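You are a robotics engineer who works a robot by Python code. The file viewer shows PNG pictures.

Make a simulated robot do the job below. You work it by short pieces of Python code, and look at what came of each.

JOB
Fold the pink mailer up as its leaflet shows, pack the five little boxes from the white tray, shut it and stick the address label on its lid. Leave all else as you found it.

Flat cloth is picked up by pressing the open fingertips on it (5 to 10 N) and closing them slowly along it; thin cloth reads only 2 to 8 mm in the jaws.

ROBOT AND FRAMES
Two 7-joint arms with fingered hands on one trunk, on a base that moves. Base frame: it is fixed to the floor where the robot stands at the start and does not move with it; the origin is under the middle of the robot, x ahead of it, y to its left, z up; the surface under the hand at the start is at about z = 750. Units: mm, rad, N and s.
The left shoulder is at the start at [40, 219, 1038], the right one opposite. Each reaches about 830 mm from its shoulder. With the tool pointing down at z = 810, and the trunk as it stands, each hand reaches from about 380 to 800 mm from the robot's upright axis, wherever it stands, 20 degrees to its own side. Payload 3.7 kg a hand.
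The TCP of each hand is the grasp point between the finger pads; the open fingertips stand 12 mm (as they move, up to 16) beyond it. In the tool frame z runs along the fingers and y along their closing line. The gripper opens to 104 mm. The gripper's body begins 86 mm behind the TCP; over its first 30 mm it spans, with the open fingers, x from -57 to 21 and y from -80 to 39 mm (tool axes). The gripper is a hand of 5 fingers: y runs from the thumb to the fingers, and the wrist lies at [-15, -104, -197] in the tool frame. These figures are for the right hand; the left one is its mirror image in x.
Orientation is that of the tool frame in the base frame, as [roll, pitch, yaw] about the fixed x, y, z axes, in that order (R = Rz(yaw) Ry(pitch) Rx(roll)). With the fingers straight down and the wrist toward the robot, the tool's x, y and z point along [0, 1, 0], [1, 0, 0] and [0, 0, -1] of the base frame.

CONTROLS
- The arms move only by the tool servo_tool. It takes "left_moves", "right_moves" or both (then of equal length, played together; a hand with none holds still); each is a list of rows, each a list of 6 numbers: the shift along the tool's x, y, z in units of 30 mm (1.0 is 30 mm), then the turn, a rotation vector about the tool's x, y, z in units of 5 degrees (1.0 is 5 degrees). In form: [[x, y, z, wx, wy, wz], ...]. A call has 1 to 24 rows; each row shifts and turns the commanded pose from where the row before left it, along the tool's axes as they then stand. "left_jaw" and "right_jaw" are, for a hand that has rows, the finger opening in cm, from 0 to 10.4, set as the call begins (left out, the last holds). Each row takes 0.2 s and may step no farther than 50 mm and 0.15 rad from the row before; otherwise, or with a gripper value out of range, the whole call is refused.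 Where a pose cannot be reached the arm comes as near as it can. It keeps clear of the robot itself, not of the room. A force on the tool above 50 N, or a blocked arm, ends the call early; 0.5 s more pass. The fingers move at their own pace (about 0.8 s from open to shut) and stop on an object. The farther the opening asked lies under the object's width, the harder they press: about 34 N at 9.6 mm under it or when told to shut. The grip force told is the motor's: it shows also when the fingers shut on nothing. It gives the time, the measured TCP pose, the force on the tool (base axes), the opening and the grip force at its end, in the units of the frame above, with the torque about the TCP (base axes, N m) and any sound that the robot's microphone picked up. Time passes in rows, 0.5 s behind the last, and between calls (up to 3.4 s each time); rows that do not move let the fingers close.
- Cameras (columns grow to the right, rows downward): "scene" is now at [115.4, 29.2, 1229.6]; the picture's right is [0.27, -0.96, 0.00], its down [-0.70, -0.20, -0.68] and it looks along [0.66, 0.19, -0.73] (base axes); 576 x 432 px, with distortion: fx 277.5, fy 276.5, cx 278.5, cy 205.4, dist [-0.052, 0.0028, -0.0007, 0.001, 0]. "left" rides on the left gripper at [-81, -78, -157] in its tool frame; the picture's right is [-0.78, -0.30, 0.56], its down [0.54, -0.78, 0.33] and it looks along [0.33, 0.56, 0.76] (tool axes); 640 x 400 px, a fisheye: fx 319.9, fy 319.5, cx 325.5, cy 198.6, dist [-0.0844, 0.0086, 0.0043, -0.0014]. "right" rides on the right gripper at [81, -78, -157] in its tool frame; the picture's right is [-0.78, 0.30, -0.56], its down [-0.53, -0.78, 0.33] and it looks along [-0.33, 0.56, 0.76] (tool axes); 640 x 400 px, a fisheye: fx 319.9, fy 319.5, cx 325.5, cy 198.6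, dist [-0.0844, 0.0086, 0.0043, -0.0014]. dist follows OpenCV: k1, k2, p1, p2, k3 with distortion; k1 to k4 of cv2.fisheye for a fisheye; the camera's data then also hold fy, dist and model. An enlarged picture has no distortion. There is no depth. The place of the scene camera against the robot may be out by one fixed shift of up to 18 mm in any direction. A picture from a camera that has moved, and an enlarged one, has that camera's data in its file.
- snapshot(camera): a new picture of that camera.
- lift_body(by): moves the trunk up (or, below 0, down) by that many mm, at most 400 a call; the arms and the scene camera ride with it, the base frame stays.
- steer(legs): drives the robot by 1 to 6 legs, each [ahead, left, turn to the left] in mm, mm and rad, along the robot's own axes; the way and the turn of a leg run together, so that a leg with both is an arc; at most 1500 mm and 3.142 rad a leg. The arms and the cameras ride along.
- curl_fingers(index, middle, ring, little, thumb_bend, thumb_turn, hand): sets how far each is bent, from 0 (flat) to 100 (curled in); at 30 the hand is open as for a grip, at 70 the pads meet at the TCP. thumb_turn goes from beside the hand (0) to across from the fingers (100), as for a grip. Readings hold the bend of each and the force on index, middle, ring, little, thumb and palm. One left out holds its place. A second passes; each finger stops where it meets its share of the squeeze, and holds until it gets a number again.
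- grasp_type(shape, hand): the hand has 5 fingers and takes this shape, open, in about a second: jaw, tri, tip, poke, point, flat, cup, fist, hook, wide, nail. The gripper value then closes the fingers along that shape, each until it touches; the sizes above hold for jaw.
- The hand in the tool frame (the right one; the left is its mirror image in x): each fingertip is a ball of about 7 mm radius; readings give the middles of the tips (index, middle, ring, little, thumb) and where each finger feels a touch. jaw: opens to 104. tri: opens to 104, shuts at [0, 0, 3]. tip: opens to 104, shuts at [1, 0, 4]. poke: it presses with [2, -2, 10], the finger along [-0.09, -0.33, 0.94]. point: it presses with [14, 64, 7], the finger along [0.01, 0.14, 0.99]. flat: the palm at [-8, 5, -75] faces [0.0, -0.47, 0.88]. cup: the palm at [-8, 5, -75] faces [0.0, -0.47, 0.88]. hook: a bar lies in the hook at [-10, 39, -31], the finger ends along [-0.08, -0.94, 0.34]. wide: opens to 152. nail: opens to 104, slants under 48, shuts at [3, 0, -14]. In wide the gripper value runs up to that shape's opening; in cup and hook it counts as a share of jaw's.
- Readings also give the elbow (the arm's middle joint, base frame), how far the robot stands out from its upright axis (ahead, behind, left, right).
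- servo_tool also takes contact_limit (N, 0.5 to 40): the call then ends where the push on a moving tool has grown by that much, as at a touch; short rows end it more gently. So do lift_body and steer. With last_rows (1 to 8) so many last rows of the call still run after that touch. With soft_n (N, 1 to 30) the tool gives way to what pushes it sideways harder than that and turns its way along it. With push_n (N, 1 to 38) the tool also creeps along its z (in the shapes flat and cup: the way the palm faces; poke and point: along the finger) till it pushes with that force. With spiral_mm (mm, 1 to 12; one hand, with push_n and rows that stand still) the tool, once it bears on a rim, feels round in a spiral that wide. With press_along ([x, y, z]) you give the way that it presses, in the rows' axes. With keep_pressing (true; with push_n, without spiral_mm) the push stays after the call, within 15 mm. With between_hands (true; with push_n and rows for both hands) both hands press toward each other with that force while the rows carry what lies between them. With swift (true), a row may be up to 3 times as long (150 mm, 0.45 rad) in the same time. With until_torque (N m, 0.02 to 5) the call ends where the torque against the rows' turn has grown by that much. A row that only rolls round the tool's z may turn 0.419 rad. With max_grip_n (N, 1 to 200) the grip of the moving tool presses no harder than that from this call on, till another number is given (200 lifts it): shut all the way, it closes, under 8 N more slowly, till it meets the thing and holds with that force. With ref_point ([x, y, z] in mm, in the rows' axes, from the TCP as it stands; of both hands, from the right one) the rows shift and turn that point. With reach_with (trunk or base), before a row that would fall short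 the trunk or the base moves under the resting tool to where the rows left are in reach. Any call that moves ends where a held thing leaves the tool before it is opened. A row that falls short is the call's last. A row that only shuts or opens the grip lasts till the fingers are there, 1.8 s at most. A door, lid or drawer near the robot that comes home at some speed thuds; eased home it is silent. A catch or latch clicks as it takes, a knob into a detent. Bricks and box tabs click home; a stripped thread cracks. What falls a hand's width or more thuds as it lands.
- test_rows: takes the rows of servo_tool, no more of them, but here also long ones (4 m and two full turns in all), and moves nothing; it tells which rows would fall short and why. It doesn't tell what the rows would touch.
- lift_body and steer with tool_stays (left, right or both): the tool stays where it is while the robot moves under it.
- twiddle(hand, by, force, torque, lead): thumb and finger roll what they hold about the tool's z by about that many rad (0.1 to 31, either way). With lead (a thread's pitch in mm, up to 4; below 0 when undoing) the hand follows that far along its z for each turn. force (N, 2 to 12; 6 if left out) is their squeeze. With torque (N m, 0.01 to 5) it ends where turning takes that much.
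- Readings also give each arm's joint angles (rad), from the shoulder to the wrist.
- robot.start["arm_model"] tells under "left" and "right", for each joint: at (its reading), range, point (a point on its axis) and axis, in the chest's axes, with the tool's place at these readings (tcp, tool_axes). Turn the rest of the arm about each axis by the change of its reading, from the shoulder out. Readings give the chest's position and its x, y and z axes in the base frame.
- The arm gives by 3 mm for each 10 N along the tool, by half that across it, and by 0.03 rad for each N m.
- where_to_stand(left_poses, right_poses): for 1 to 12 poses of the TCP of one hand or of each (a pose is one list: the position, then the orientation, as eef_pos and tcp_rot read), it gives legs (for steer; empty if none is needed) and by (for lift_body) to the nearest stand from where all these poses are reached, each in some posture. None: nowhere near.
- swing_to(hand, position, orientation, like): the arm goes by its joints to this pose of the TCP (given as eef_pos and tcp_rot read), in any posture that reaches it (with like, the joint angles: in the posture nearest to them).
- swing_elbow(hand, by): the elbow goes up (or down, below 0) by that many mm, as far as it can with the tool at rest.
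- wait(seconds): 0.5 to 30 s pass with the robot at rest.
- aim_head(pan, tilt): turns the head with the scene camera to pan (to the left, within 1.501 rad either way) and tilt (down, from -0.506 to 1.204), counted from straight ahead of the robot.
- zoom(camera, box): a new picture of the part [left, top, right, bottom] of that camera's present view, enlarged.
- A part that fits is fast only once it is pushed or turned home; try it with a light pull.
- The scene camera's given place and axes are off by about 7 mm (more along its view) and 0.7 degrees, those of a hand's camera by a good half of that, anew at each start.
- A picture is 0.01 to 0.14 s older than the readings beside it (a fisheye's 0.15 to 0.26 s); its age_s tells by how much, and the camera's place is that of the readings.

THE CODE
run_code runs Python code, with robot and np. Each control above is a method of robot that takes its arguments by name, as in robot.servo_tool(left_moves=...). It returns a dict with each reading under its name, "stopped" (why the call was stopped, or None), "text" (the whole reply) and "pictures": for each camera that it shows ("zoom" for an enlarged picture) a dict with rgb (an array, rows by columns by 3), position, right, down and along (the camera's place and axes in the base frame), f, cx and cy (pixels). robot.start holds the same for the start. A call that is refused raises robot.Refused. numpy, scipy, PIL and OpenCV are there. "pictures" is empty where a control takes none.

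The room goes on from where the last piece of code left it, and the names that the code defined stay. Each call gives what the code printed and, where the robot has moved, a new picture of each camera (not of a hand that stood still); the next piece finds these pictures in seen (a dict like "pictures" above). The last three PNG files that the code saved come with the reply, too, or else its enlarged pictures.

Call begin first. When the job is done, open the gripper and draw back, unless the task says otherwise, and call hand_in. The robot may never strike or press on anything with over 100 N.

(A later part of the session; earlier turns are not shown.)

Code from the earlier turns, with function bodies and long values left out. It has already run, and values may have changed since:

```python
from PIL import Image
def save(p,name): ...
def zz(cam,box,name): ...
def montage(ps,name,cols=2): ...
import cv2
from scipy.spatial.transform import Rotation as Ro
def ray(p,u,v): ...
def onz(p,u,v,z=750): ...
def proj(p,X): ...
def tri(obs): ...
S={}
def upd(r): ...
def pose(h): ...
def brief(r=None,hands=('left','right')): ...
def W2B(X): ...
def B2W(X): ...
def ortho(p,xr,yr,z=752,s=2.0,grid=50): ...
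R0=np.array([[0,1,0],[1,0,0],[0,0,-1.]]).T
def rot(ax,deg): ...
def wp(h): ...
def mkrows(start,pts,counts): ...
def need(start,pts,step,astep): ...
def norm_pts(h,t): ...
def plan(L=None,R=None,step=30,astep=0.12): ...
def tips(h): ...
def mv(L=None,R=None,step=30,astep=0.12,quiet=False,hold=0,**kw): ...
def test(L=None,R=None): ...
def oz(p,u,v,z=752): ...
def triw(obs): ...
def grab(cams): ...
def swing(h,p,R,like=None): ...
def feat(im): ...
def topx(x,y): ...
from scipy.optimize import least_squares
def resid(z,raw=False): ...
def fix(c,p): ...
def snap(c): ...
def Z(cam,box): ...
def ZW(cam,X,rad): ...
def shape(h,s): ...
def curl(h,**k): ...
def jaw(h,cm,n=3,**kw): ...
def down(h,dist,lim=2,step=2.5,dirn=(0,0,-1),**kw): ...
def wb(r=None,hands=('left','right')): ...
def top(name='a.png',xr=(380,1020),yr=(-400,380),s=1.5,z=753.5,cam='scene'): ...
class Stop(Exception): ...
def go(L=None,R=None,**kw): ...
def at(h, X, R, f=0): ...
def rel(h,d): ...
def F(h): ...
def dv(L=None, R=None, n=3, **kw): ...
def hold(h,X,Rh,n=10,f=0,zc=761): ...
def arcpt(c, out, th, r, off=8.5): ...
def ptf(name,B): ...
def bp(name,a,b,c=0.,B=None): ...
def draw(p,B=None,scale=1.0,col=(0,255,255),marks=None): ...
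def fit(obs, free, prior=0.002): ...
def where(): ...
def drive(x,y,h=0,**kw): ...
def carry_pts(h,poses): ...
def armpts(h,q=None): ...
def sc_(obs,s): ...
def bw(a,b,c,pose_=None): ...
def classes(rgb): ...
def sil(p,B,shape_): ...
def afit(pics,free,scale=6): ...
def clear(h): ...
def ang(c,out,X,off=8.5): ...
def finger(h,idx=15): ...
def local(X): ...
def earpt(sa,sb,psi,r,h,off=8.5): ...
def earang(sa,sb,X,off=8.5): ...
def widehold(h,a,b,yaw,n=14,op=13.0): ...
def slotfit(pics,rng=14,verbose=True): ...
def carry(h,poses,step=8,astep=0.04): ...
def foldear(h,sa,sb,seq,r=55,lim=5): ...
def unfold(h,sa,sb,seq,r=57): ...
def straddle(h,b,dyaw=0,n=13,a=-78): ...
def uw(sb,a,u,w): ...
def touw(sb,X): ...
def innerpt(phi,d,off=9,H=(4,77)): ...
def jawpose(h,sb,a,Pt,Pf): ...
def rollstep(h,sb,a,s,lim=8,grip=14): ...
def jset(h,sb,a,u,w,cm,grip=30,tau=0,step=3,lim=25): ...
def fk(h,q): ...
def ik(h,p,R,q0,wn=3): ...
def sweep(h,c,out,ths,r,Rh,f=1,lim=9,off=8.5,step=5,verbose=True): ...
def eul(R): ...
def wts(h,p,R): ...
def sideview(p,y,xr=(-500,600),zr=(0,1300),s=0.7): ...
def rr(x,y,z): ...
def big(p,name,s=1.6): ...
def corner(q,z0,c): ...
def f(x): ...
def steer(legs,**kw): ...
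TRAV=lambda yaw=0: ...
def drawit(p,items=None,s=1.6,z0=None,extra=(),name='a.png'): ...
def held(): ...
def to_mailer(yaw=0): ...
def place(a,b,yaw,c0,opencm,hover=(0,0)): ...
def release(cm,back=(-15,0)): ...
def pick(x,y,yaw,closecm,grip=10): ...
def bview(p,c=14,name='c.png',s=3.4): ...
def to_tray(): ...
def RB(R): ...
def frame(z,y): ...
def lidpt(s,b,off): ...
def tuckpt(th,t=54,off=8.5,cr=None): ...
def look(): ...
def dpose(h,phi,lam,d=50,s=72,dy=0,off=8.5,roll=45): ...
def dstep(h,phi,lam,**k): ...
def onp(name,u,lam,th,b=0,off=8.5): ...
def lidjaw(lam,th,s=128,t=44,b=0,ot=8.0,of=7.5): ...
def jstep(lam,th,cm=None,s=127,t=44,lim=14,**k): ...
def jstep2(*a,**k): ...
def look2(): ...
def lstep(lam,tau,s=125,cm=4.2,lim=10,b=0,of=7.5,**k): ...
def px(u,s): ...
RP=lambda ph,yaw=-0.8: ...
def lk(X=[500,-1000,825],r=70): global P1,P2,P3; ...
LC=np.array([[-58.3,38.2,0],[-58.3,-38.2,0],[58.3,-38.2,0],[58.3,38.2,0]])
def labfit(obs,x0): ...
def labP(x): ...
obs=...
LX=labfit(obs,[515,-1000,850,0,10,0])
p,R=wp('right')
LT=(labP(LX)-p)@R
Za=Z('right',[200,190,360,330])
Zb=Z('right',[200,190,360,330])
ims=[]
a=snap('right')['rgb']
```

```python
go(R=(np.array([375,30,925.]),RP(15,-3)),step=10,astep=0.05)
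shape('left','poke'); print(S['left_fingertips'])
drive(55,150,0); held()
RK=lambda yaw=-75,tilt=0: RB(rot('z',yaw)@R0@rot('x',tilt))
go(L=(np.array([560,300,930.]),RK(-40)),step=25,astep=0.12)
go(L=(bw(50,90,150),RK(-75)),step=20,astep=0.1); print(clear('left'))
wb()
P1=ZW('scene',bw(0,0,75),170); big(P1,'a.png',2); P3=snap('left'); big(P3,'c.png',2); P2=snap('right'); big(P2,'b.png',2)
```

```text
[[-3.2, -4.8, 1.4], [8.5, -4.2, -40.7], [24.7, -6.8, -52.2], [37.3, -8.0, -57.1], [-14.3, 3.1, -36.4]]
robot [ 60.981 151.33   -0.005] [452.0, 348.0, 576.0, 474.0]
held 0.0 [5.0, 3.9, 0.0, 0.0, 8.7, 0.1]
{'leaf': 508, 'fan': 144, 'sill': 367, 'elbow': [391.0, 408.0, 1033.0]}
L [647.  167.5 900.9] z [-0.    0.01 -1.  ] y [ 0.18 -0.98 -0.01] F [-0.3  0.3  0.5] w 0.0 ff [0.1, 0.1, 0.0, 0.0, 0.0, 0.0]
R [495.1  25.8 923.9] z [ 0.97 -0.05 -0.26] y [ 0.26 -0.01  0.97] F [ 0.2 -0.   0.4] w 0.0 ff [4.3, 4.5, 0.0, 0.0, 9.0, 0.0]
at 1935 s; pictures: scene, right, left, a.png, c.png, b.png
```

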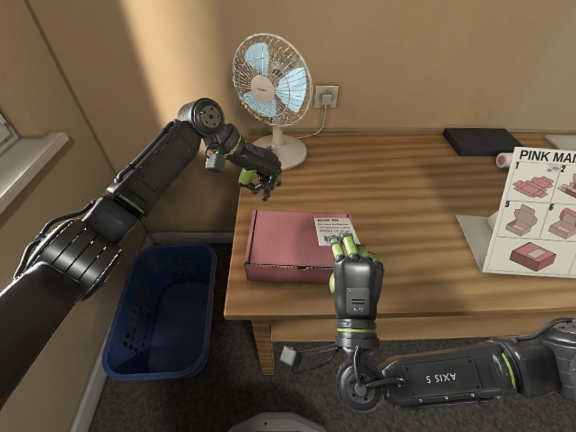

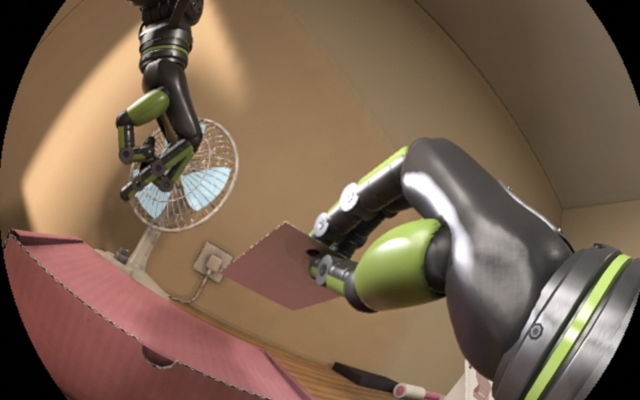

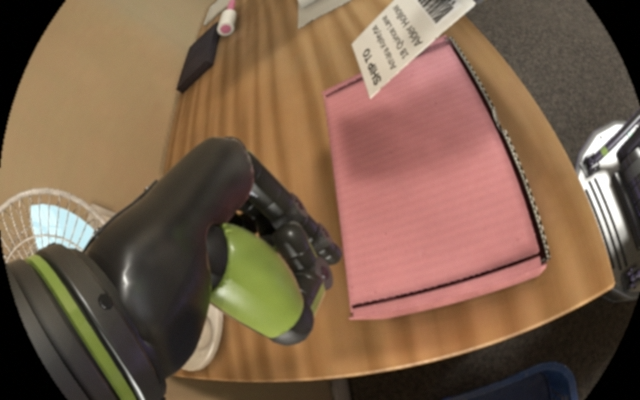

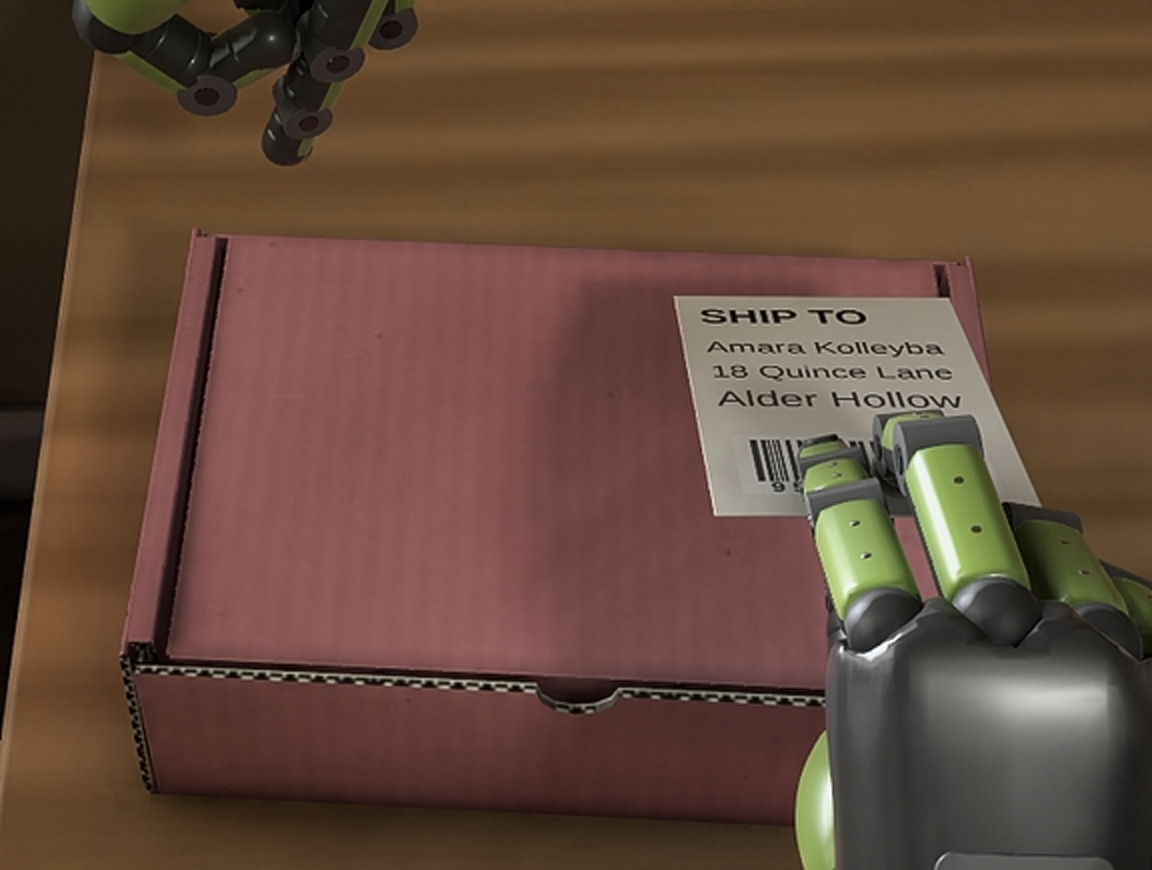

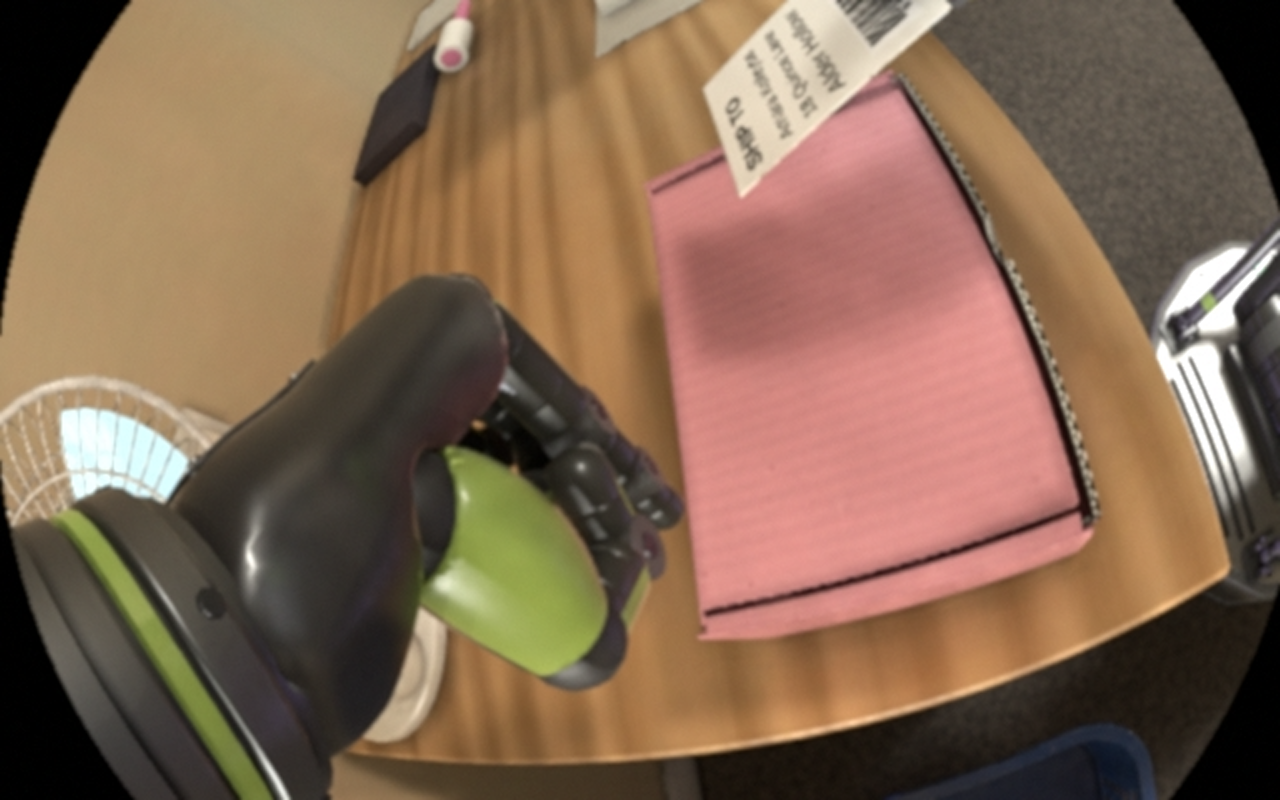

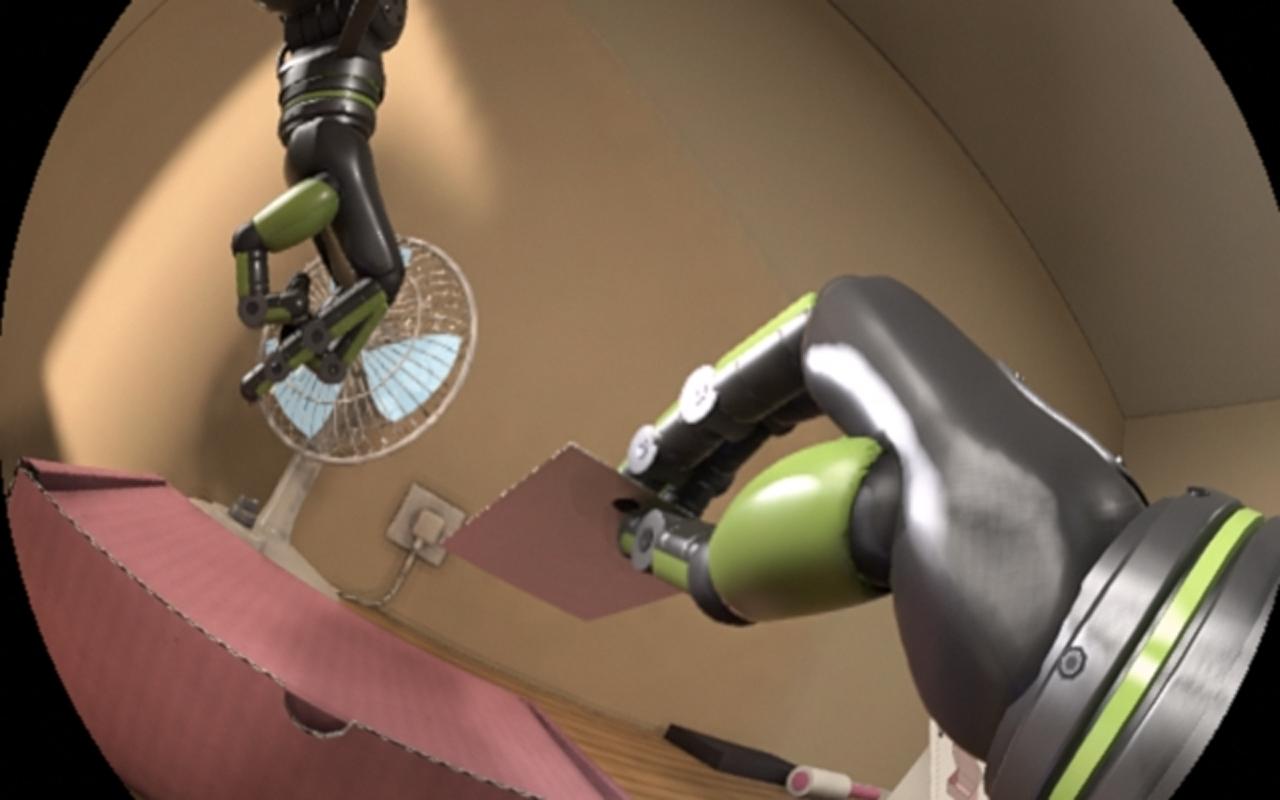

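```python
C={'lidFL':[(P1,*px((168,656),2)),(P3,*px((1076,505),2))],'lidBL':[(P1,*px((228,238),2)),(P3,*px((706,609),2))],'lidBR':[(P1,*px((934,264),2)),(P3,*px((653,194),2))],
'notchL':[(P1,*px((538,685),2)),(P2,*px((286,691),2)),(P3,*px((1012,262),2))],'notchR':[(P1,*px((620,689),2)),(P2,*px((355,723),2)),(P3,*px((988,212),2))],'cBL':[(P1,*px((196,231),2)),(P3,*px((700,637),2))]}
Q={}
for k,o in C.items():
    X,e=triw(o); Q[k]=X; print(k,np.round(X,1),np.round(local(X),1),np.round(e,1))
for k,uv in {'FL':(168,656),'BL':(228,238),'BR':(934,264),'Fmid':(820,690)}.items():
    X=oz(P1,*px(uv,2),z=826); print(k,np.round(local(X),1))
obs=[(P1,0,*px((715,516),2)),(P1,1,*px((1041,504),2)),(P1,2,*px((947,298),2)),(P1,3,*px((674,296),2)),(P2,0,*px((571,442),2)),(P2,3,*px((443,544),2)),(P2,2,*px((588,621),2)),(P3,0,*px((951,8),2)),(P3,3,*px((742,198),2)),(P3,2,*px((703,90),2))]
LX=labfit(obs,[540,25,905,0,22,-3])
p,R=wp('right'); LT=(labP(LX)-p)@R; print(np.round(LT,1))
```

```text
lidFL [522.2 200.8 815.3] [-73.6 111.2  62.8] [1.8 1.8]
lidBL [676.6 189.4 822.7] [ 81.2 113.3  70.2] [2. 2.]
lidBR [656.8 -36.3 825.5] [  81.1 -113.3   73. ] [1.6 1.6]
notchL [506.4  99.7 823.5] [-80.6   9.2  71. ] [1.4 0.7 0.9]
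notchR [504.   76.9 826.1] [-80.9 -13.8  73.6] [2.6 0.9 3.1]
cBL [683.8 200.3 818.8] [ 87.4 124.7  66.3] [2.2 2.2]
FL [-81.  111.   73.5]
BL [ 76.2 114.   73.5]
BR [  78.6 -112.4   73.5]
Fmid [-80.3 -66.1  73.5]
label [540.   23.  906.3  -1.   22.3  -3.4] res [2.9 1.6 3.  3.  1.3 3.5 1.8 4.  0.7 2.1]
[[ 38.1   1.5  -9.6]
 [-38.3   2.6 -10.1]
 [-39.3 -12.4 105.6]
 [ 37.1 -13.5 106. ]]
at 1935 s; pictures: none, as the robot has not moved
```

```python
def labgoal(a,b,c,phi=25,dyaw=0,roll=0):
    # tool pose that puts the label's far-edge middle at local (a,b,c)
    ex=(LT[2]+LT[3]-LT[0]-LT[1]); ex/=np.linalg.norm(ex); ey=(LT[0]+LT[3]-LT[1]-LT[2]); ey-=ex*(ey@ex); ey/=np.linalg.norm(ey)
    Rl=np.array([ex,ey,np.cross(ex,ey)]).T   # label axes in tool frame
    Rw_=RB(rot('z',dyaw)@rot('y',phi)@rot('x',roll)); Rt=Rw_@Rl.T
    return at('right',bw(a,b,c),Rt,(LT[2]+LT[3])/2)
g=labgoal(57,-20,110); print(g[0]); test(R=[g,labgoal(57,-20,73)])
go(R=g,step=8,astep=0.03)
go(R=labgoal(57,-20,86),step=4,astep=0.03,contact_limit=2,hold=2)
go(L=(bw(55,45,135),RK(-75)),step=15)
wb()
def lk2():
    global P1,P2,P3
    P1=ZW('scene',bw(0,0,75),160); big(P1,'a.png',2); P2=ZW('right',bw(0,-20,90),100); big(P2,'b.png',1.5); P3=ZW('left',bw(10,-20,80),110); big(P3,'c.png',1.5)
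lk2()
```

```text
[544.354  67.349 906.846]
every row is in reach
right fingertips at the last pose, as now bent (base frame): [[438.0, 837.0, 874.0], [439.0, 820.0, 875.0], [371.0, 799.0, 887.0], [366.0, 787.0, 886.0], [434.0, 829.0, 865.0]]
L [643.4 124.1 888.5] z [-0. -0. -1.] y [ 0.17 -0.98  0.  ] F [-0.3  0.   0.4] w 0.0 ff [0.0, 0.0, 0.0, 0.0, 0.0, 0.1]
R [544.   68.2 882.2] z [ 0.95 -0.08 -0.3 ] y [ 0.3  -0.04  0.95] F [ 0.1 -0.3 -0.6] w 0.0 ff [5.1, 3.6, 0.0, 0.0, 8.7, 0.0]
at 1941 s; pictures: scene, right, left, a.png, b.png, c.png
```

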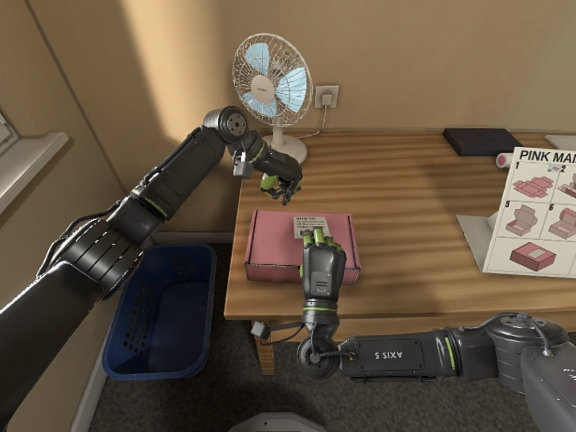

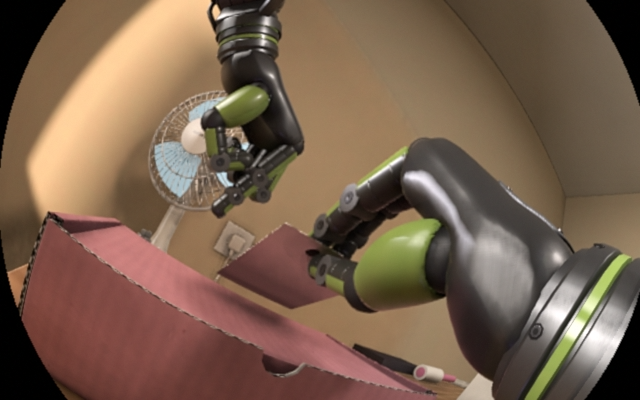

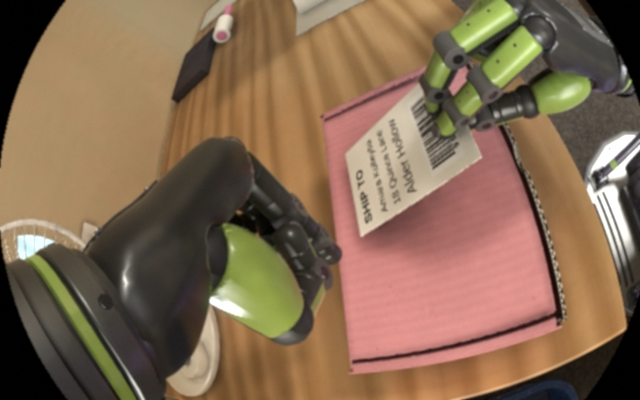

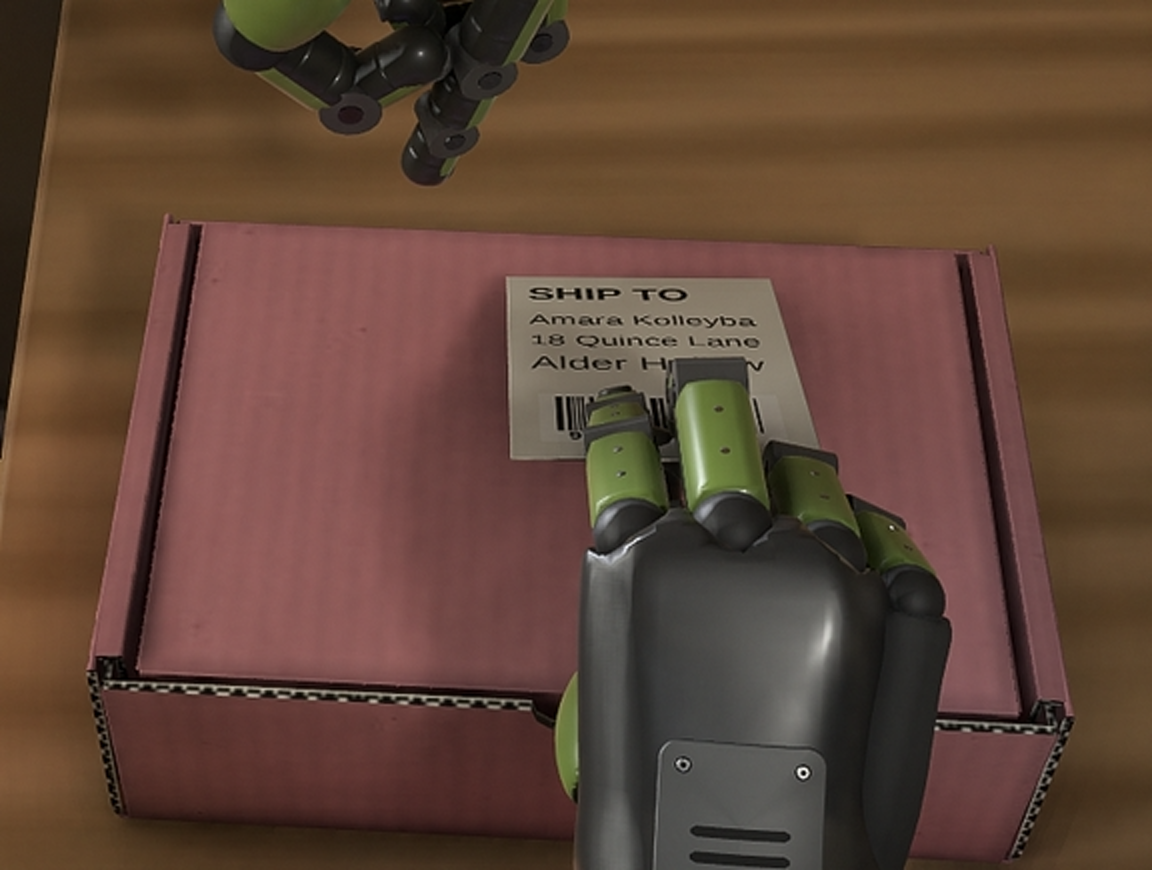

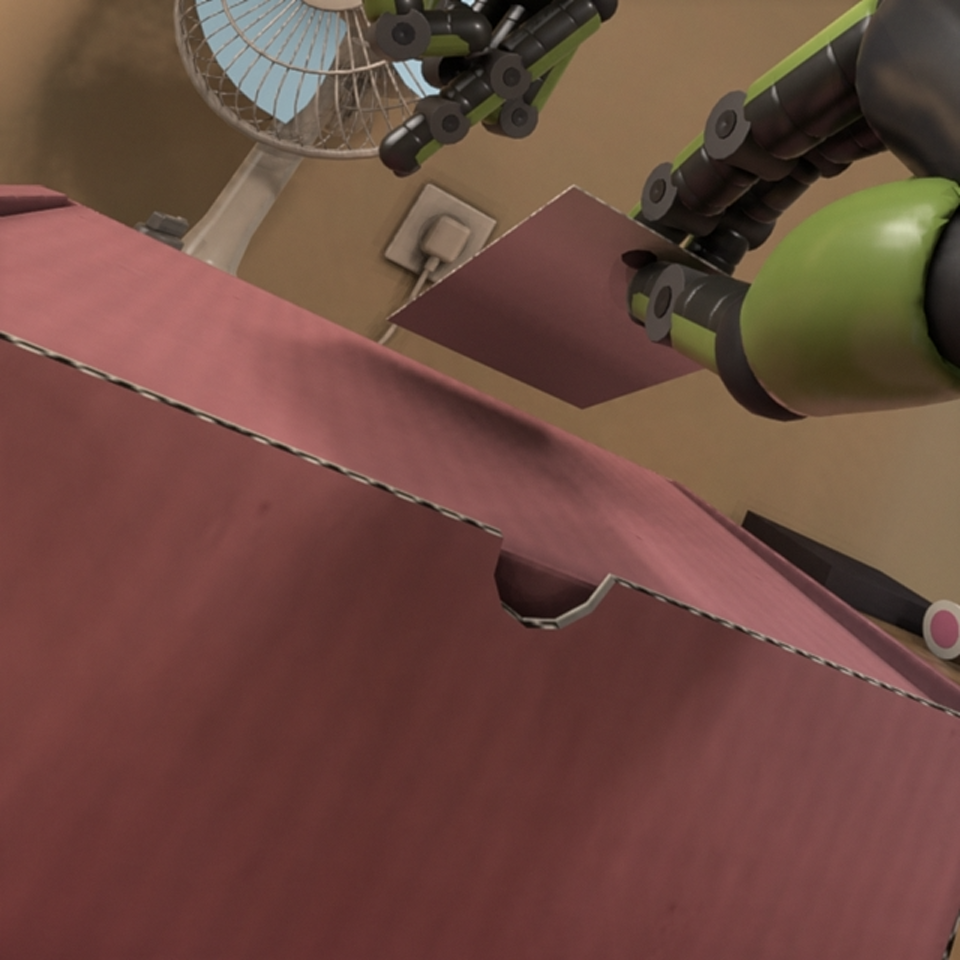

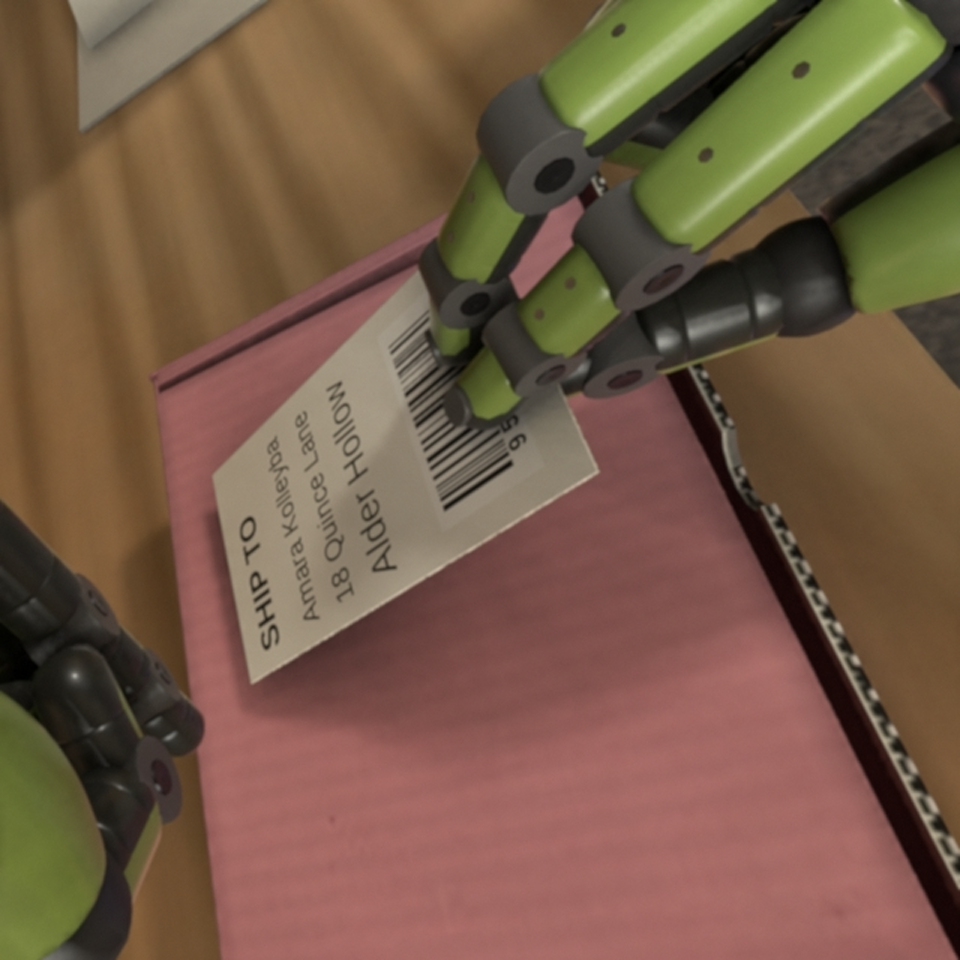

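```python
BP={'BL':(79.5,112.5,74.5),'BR':(79.5,-112.5,74.5),'FL':(-77.5,112.5,73),'FR':(-77.5,-112.5,73),'nL':(-80.5,11.3,74),'nR':(-80.5,-11.3,74)}
def relfit(cams,x0=(5,-20,108,0,25,0)):
    # cams: list of (pic,scale,{boxpt:uv},{labelcorner:uv}); works in box-local frame
    data=[]
    for p,s,bo,lo in cams:
        def lr(uv):
            o,d=ray(p,*px(uv,s)); o2=local(B2W(o)); return o2,local(B2W(o+d*100))/100-o2/100
        data.append(([(np.array(BP[k]),)+lr(uv) for k,uv in bo.items()],[(k,)+lr(uv) for k,uv in lo.items()]))
    def f(x):
        L=labP(x[:6]); out=[]
        for i,(b,l) in enumerate(data):
            t=x[6+6*i:9+6*i]; Rr=Ro.from_rotvec(x[9+6*i:12+6*i]/57.3).as_matrix()
            for X,o,d in b: out.append(np.cross(Rr@X+t-o,d))
            for k,o,d in l: out.append(np.cross(Rr@L[k]+t-o,d)*1.5)
            out+= [t/4*0.6,x[9+6*i:12+6*i]/0.7*0.6]
        return np.concatenate(out)
    s=least_squares(f,np.r_[x0,np.zeros(6*len(data))]); x=s.x
    print('label local',np.round(x[:6],1),'rms',np.round(np.sqrt(np.mean(s.fun**2)),2)); print(np.round(labP(x[:6]),1)); print(np.round(x[6:].reshape(-1,6),1))
    return x[:6]
LL=relfit([(P1,2,{'BL':(202,224),'BR':(955,254),'FL':(137,670),'FR':(1020,714),'nL':(533,705)},{0:(510,459),3:(506,277),2:(770,279)}),
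 (P2,1.5,{'nL':(501,535),'nR':(612,577),'BR':(668,481)},{0:(573,184),3:(386,319),2:(583,409)}),
 (P3,1.5,{'BR':(160,393),'nL':(762,505),'nR':(728,425)},{0:(599,470),3:(252,684),2:(213,477)})])
p,R=wp('right'); print(np.round(local(LT@R.T+p),1))
```

```text
label local [  3.2 -17.8 109.8  -1.4  25.5   0.9] rms 0.34
[[-50.4  19.6 134.1]
 [-48.5 -56.8 135.8]
 [ 56.8 -55.2  85.5]
 [ 54.8  21.1  83.9]]
[[-2.5  0.1 -0.6  0.3  0.   0.6]
 [-2.5  2.2  0.7  0.4 -0.3 -0.2]
 [ 0.9 -0.9 -0.3  0.1  0.6  0.4]]
[[-49.   19.  134.6]
 [-49.2 -57.4 134.7]
 [ 56.3 -57.7  85.2]
 [ 56.6  18.7  85.2]]
at 1941 s; pictures: none, as the robot has not moved
```

```python
def setLT(LL):
    global LT
    p,R=wp('right'); LT=(np.array([bw(*q) for q in labP(LL)])-p)@R
setLT(LL)
go(R=labgoal(58.5,-20,78,phi=24),step=2.5,astep=0.02,contact_limit=2,hold=2)
wb(None,('right',)); lk2()
```

```text
R [546.5  67.3 873.8] z [ 0.95 -0.09 -0.28] y [ 0.28 -0.06  0.96] F [-0.1  0.5  0.3] w 0.0 ff [5.1, 3.5, 0.1, 0.0, 8.7, 0.1]
at 1942 s; pictures: scene, right, a.png, b.png, c.png
```

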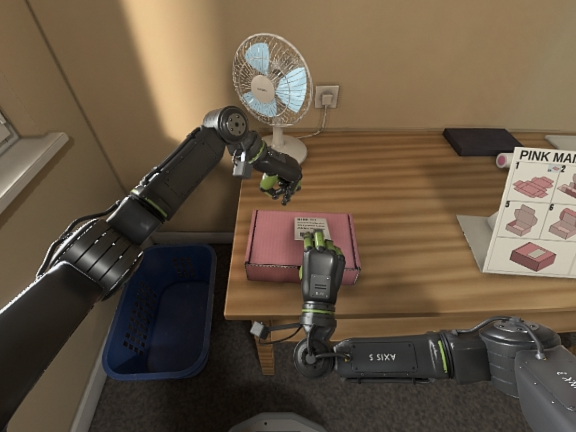

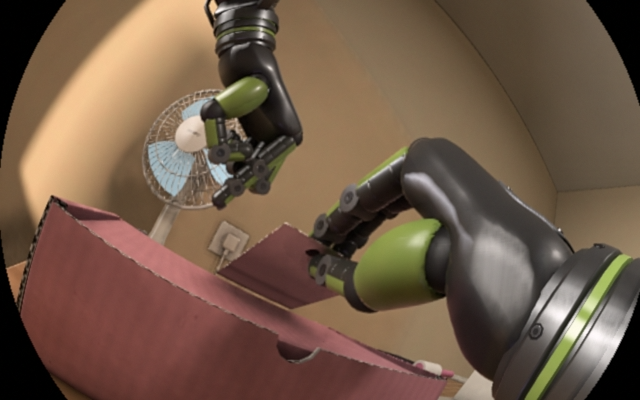

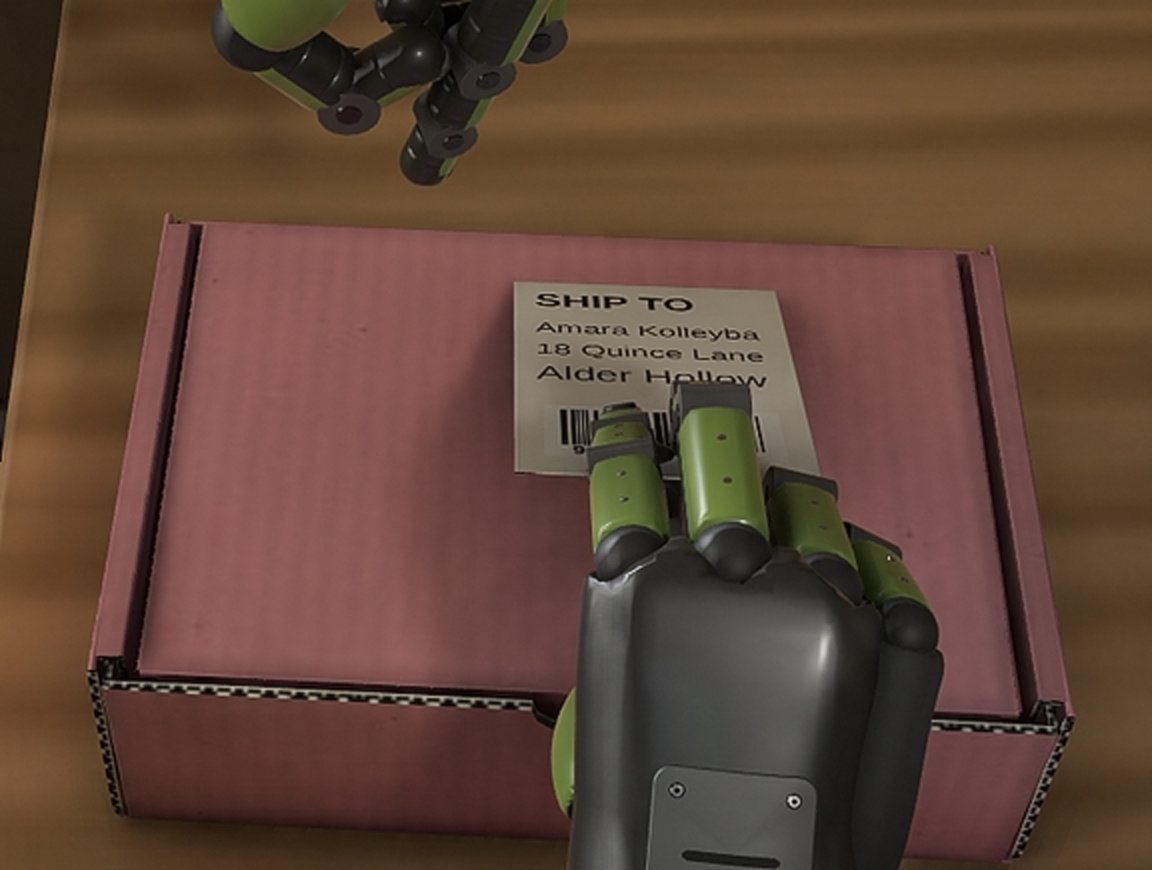

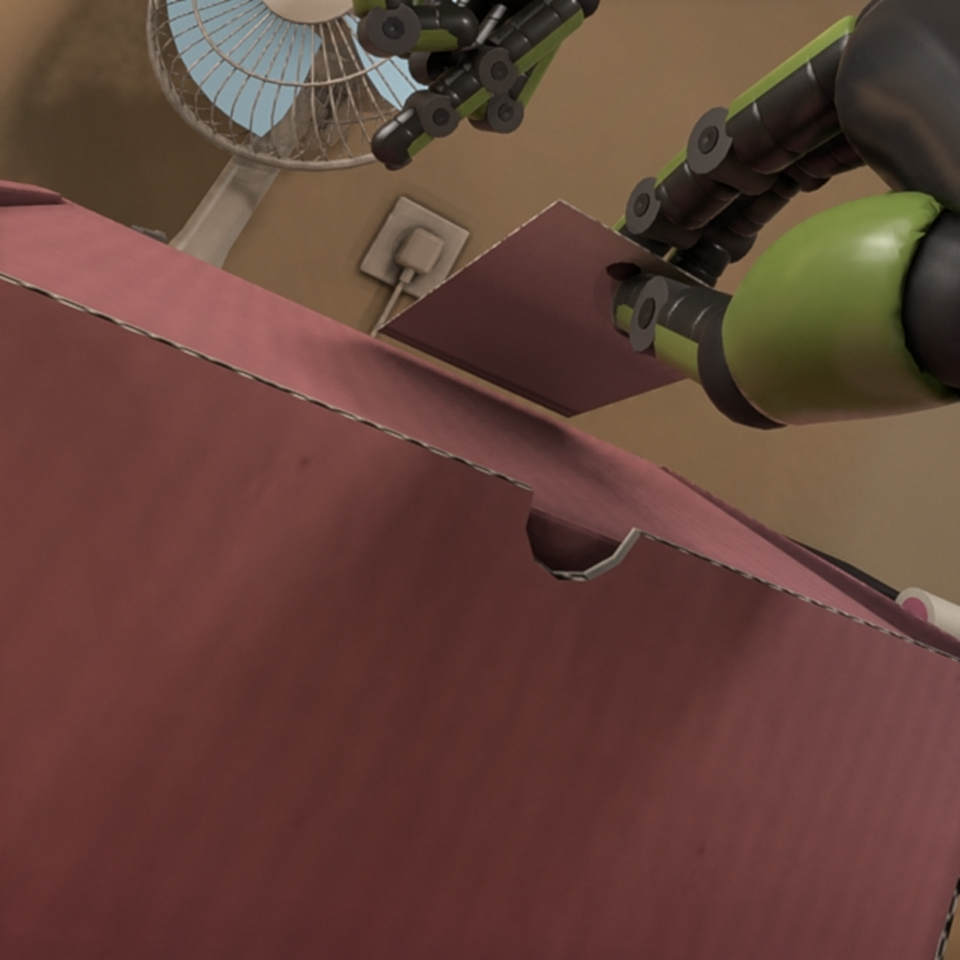

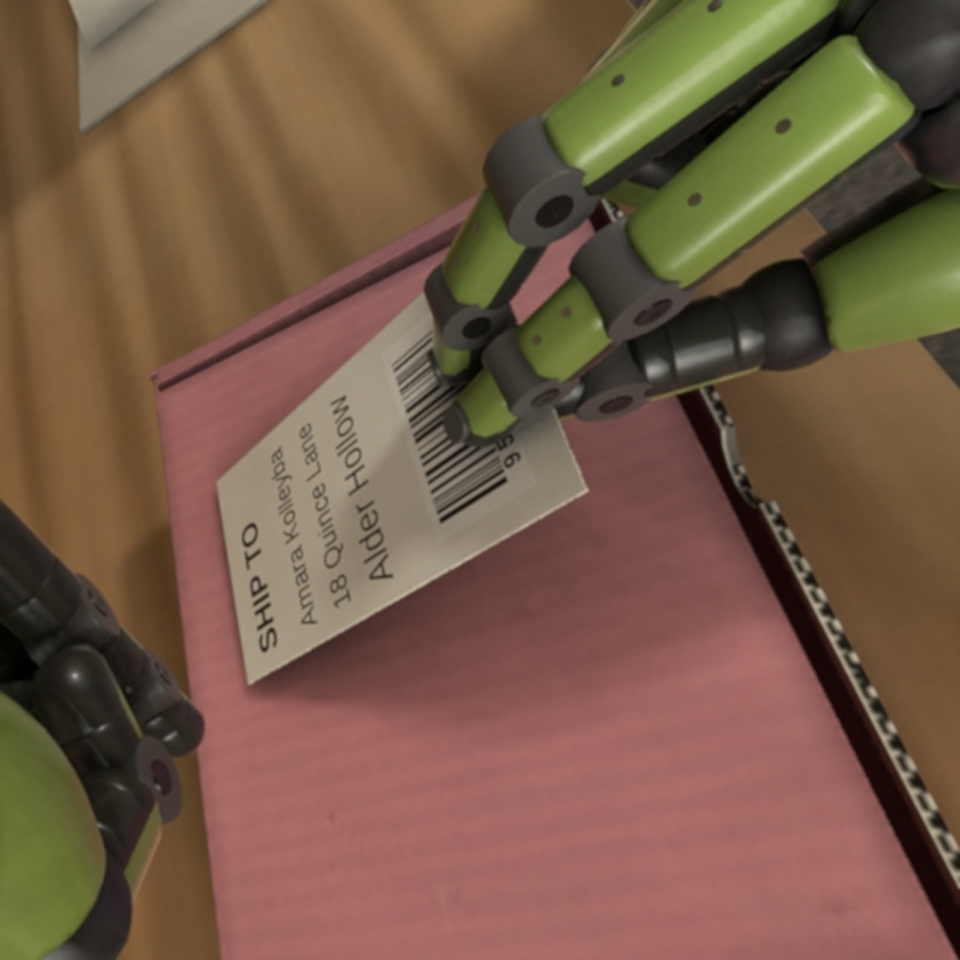

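```python
go(R=labgoal(58.5,-20,73.5,phi=21),step=2,astep=0.015,contact_limit=2,hold=2)
wb(None,('right',))
PK=np.array(S['left_fingertips'][0]); print(PK)
go(L=at('left',bw(53,-20,115),RK(-75),PK),step=10,contact_limit=3)
go(L=at('left',bw(53,-20,92),RK(-75),PK),step=4,contact_limit=2,hold=2)
print(np.round(local(tips('left')[0]),1)); lk2()
```

```text
R [544.   66.2 863.1] z [ 0.97 -0.1  -0.22] y [ 0.22 -0.07  0.97] F [0.3 0.4 0.4] w 0.0 ff [5.2, 3.6, 0.0, 0.1, 8.7, 0.0]
[-3.  -0.1  3.1]
[ 52.8 -20.4  93.7]
at 1949 s; pictures: scene, right, left, a.png, b.png, c.png
```

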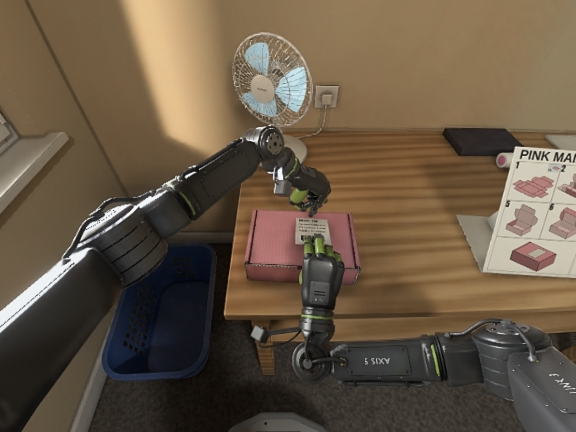

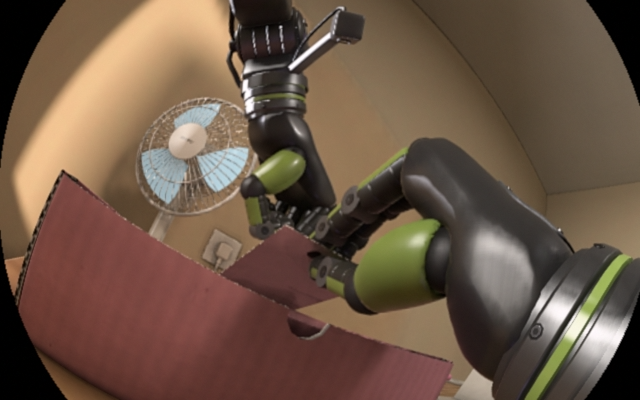

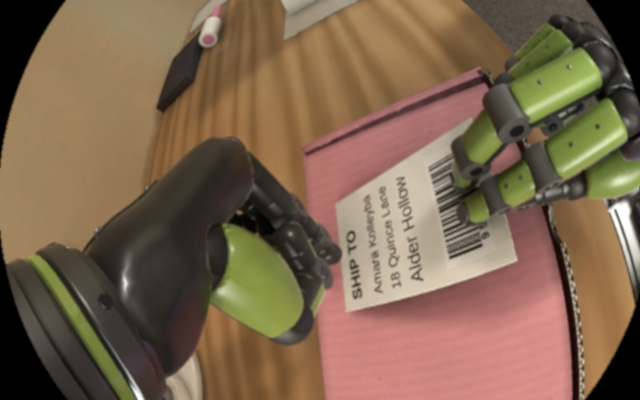

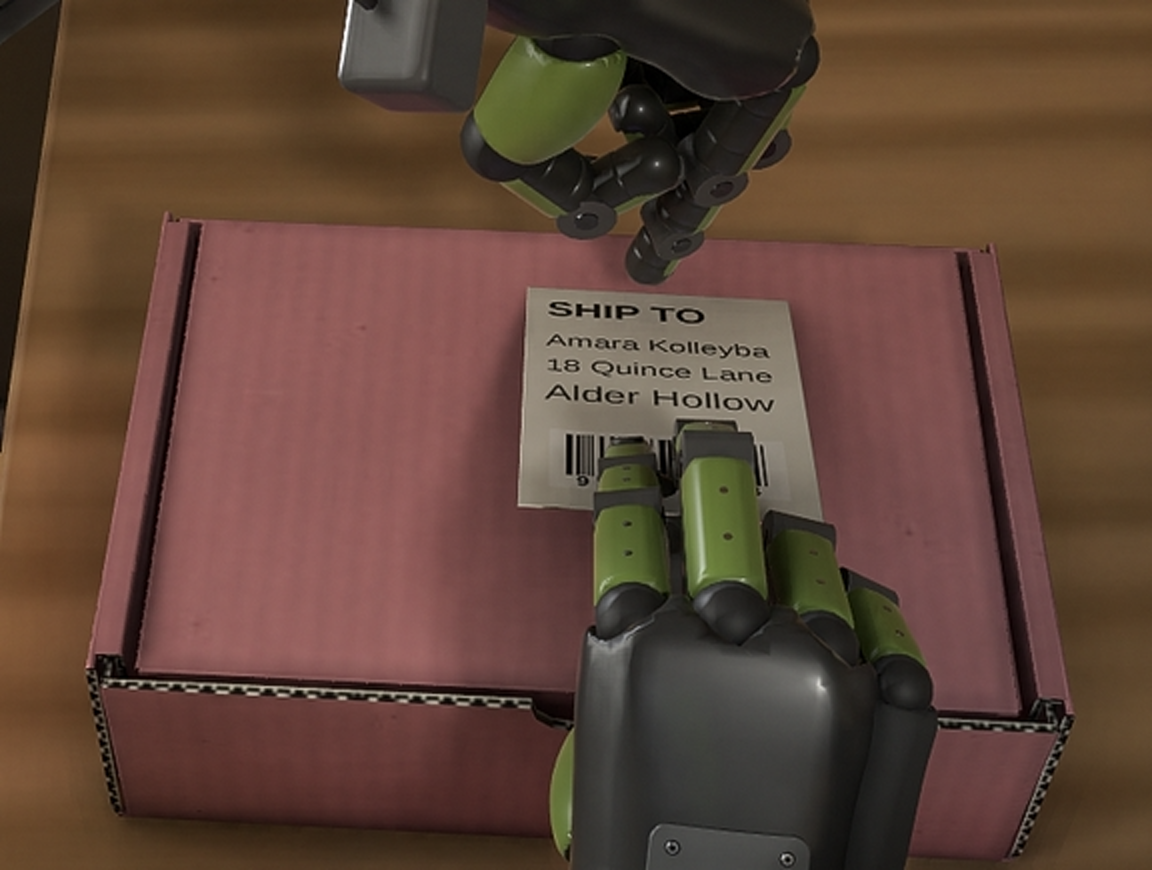

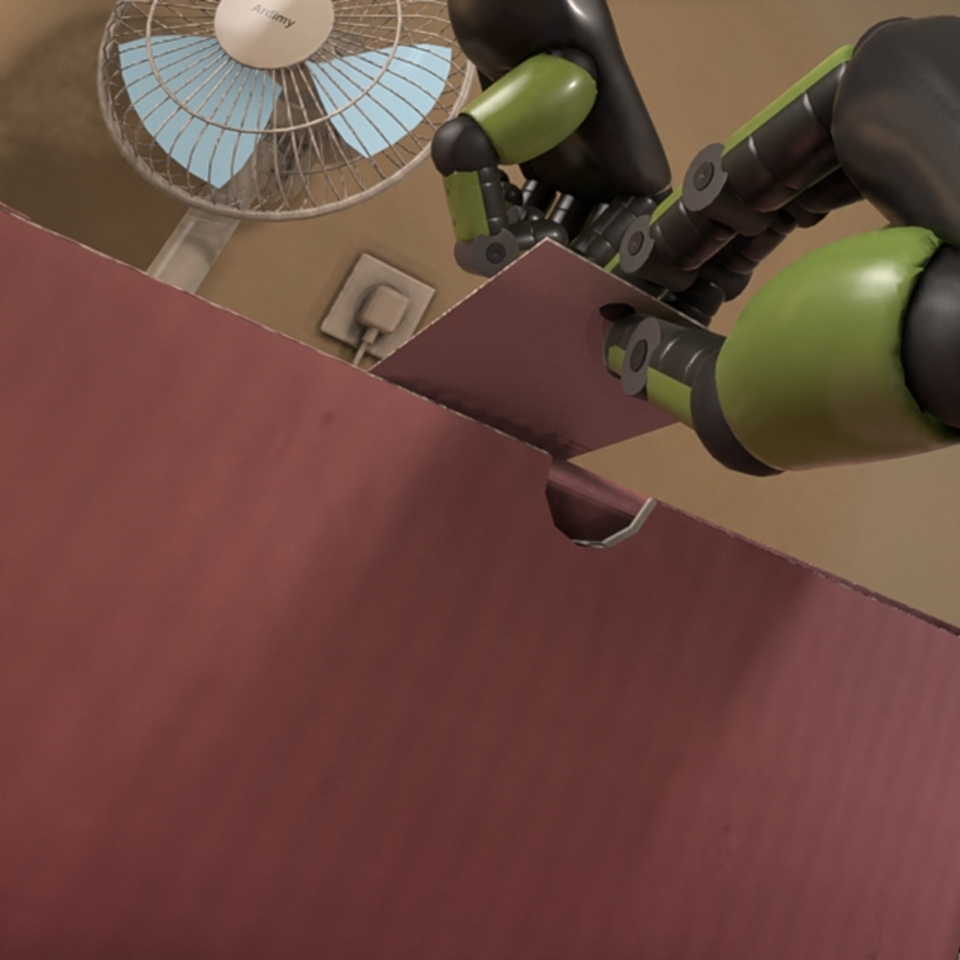

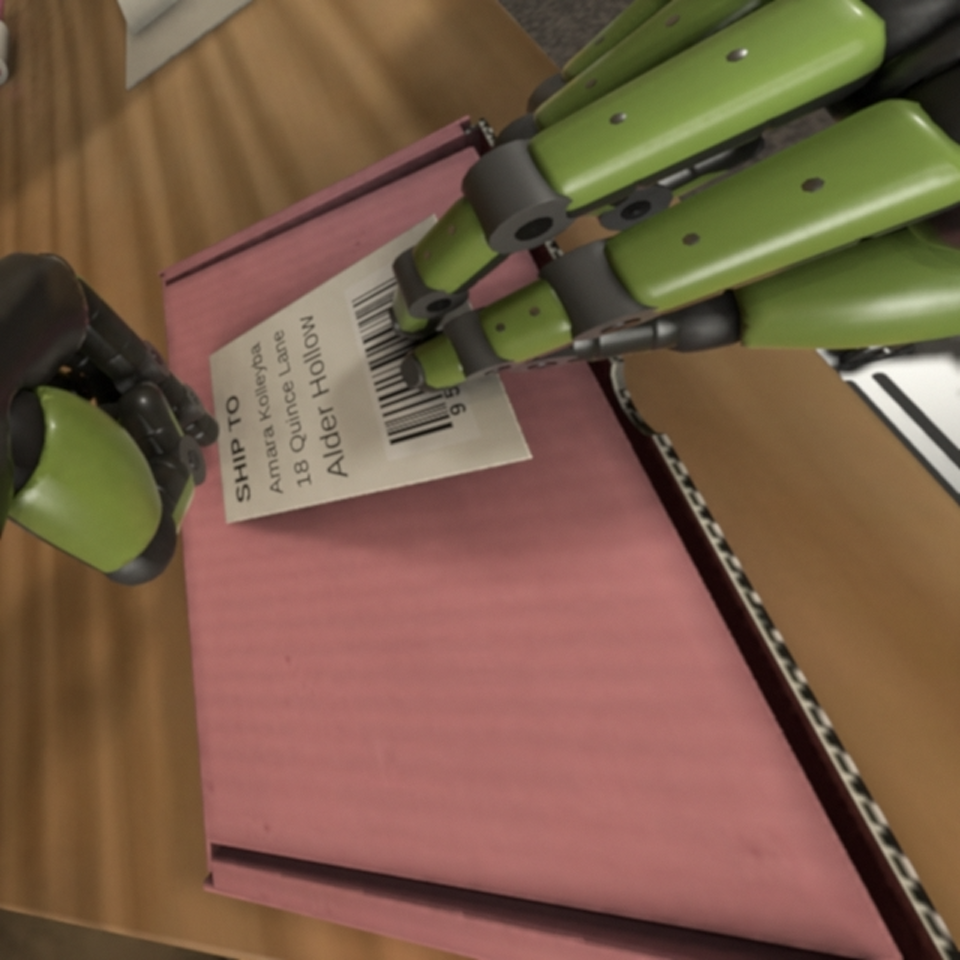

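```python
def lidH(c): return cv2.getPerspectiveTransform(np.float32(c),np.float32([[79.5,112.5],[79.5,-112.5],[-77.5,-112.5],[-77.5,112.5]]))
Hs=lidH([[202,223],[955,252],[1020,713],[137,669]])
print(cv2.perspectiveTransform(np.float32([[[526,288],[789,300]]]),Hs)[0])
LL=relfit([(P1,2,{'BL':(202,223),'BR':(955,252),'FL':(137,669),'FR':(1020,713),'nL':(533,703)},{0:(518,505),3:(526,288),2:(789,300)}),
 (P2,1.5,{'nL':(552,455),'nR':(652,498)},{0:(548,238),2:(566,460)}),
 (P3,1.5,{'BR':(167,283),'BL':(211,843),'FR':(474,147),'nL':(656,433),'nR':(618,362)},{0:(531,458),3:(227,523),2:(210,355),1:(434,215)})])
```

```text
[[ 58.568  14.317]
 [ 57.976 -62.383]]
label local [  5.4 -22.6  92.9  -1.   21.   -1.6] rms 0.53
[[-48.2  17.  113.2]
 [-49.9 -59.3 114.4]
 [ 59.  -62.3  72.7]
 [ 60.6  14.   71.4]]
[[-2.   0.1 -0.7  0.4 -0.4  0.8]
 [ 1.  -1.3  1.7  0.2 -0.6  0.1]
 [ 1.5  1.7 -2.6  0.7 -0.9  0.7]]
at 1949 s; pictures: none, as the robot has not moved
```

```python
setLT(LL)
dv(R=[0,0,3.5],n=3,contact_limit=3)
go(R=labgoal(58.8,-20,76,phi=21),step=1.5,astep=0.01,contact_limit=2,hold=2)
go(R=labgoal(58.8,-20,72.5,phi=21),step=1.5,astep=0.01,contact_limit=2,hold=2)
wb(None,('right',)); lk2()
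```

```text
R [543.8  66.8 867.4] z [ 0.97 -0.1  -0.22] y [ 0.22 -0.07  0.97] F [-1.   0.2  0.4] w 0.0 ff [5.1, 3.7, 0.0, 0.1, 8.7, 0.1]
R [542.8  65.3 863.2] z [ 0.97 -0.07 -0.22] y [ 0.22 -0.08  0.97] F [-0.  -0.1 -0.7] w 0.0 ff [5.0, 3.8, 0.0, 0.0, 8.8, 0.1]
at 1953 s; pictures: scene, right, a.png, b.png, c.png
```

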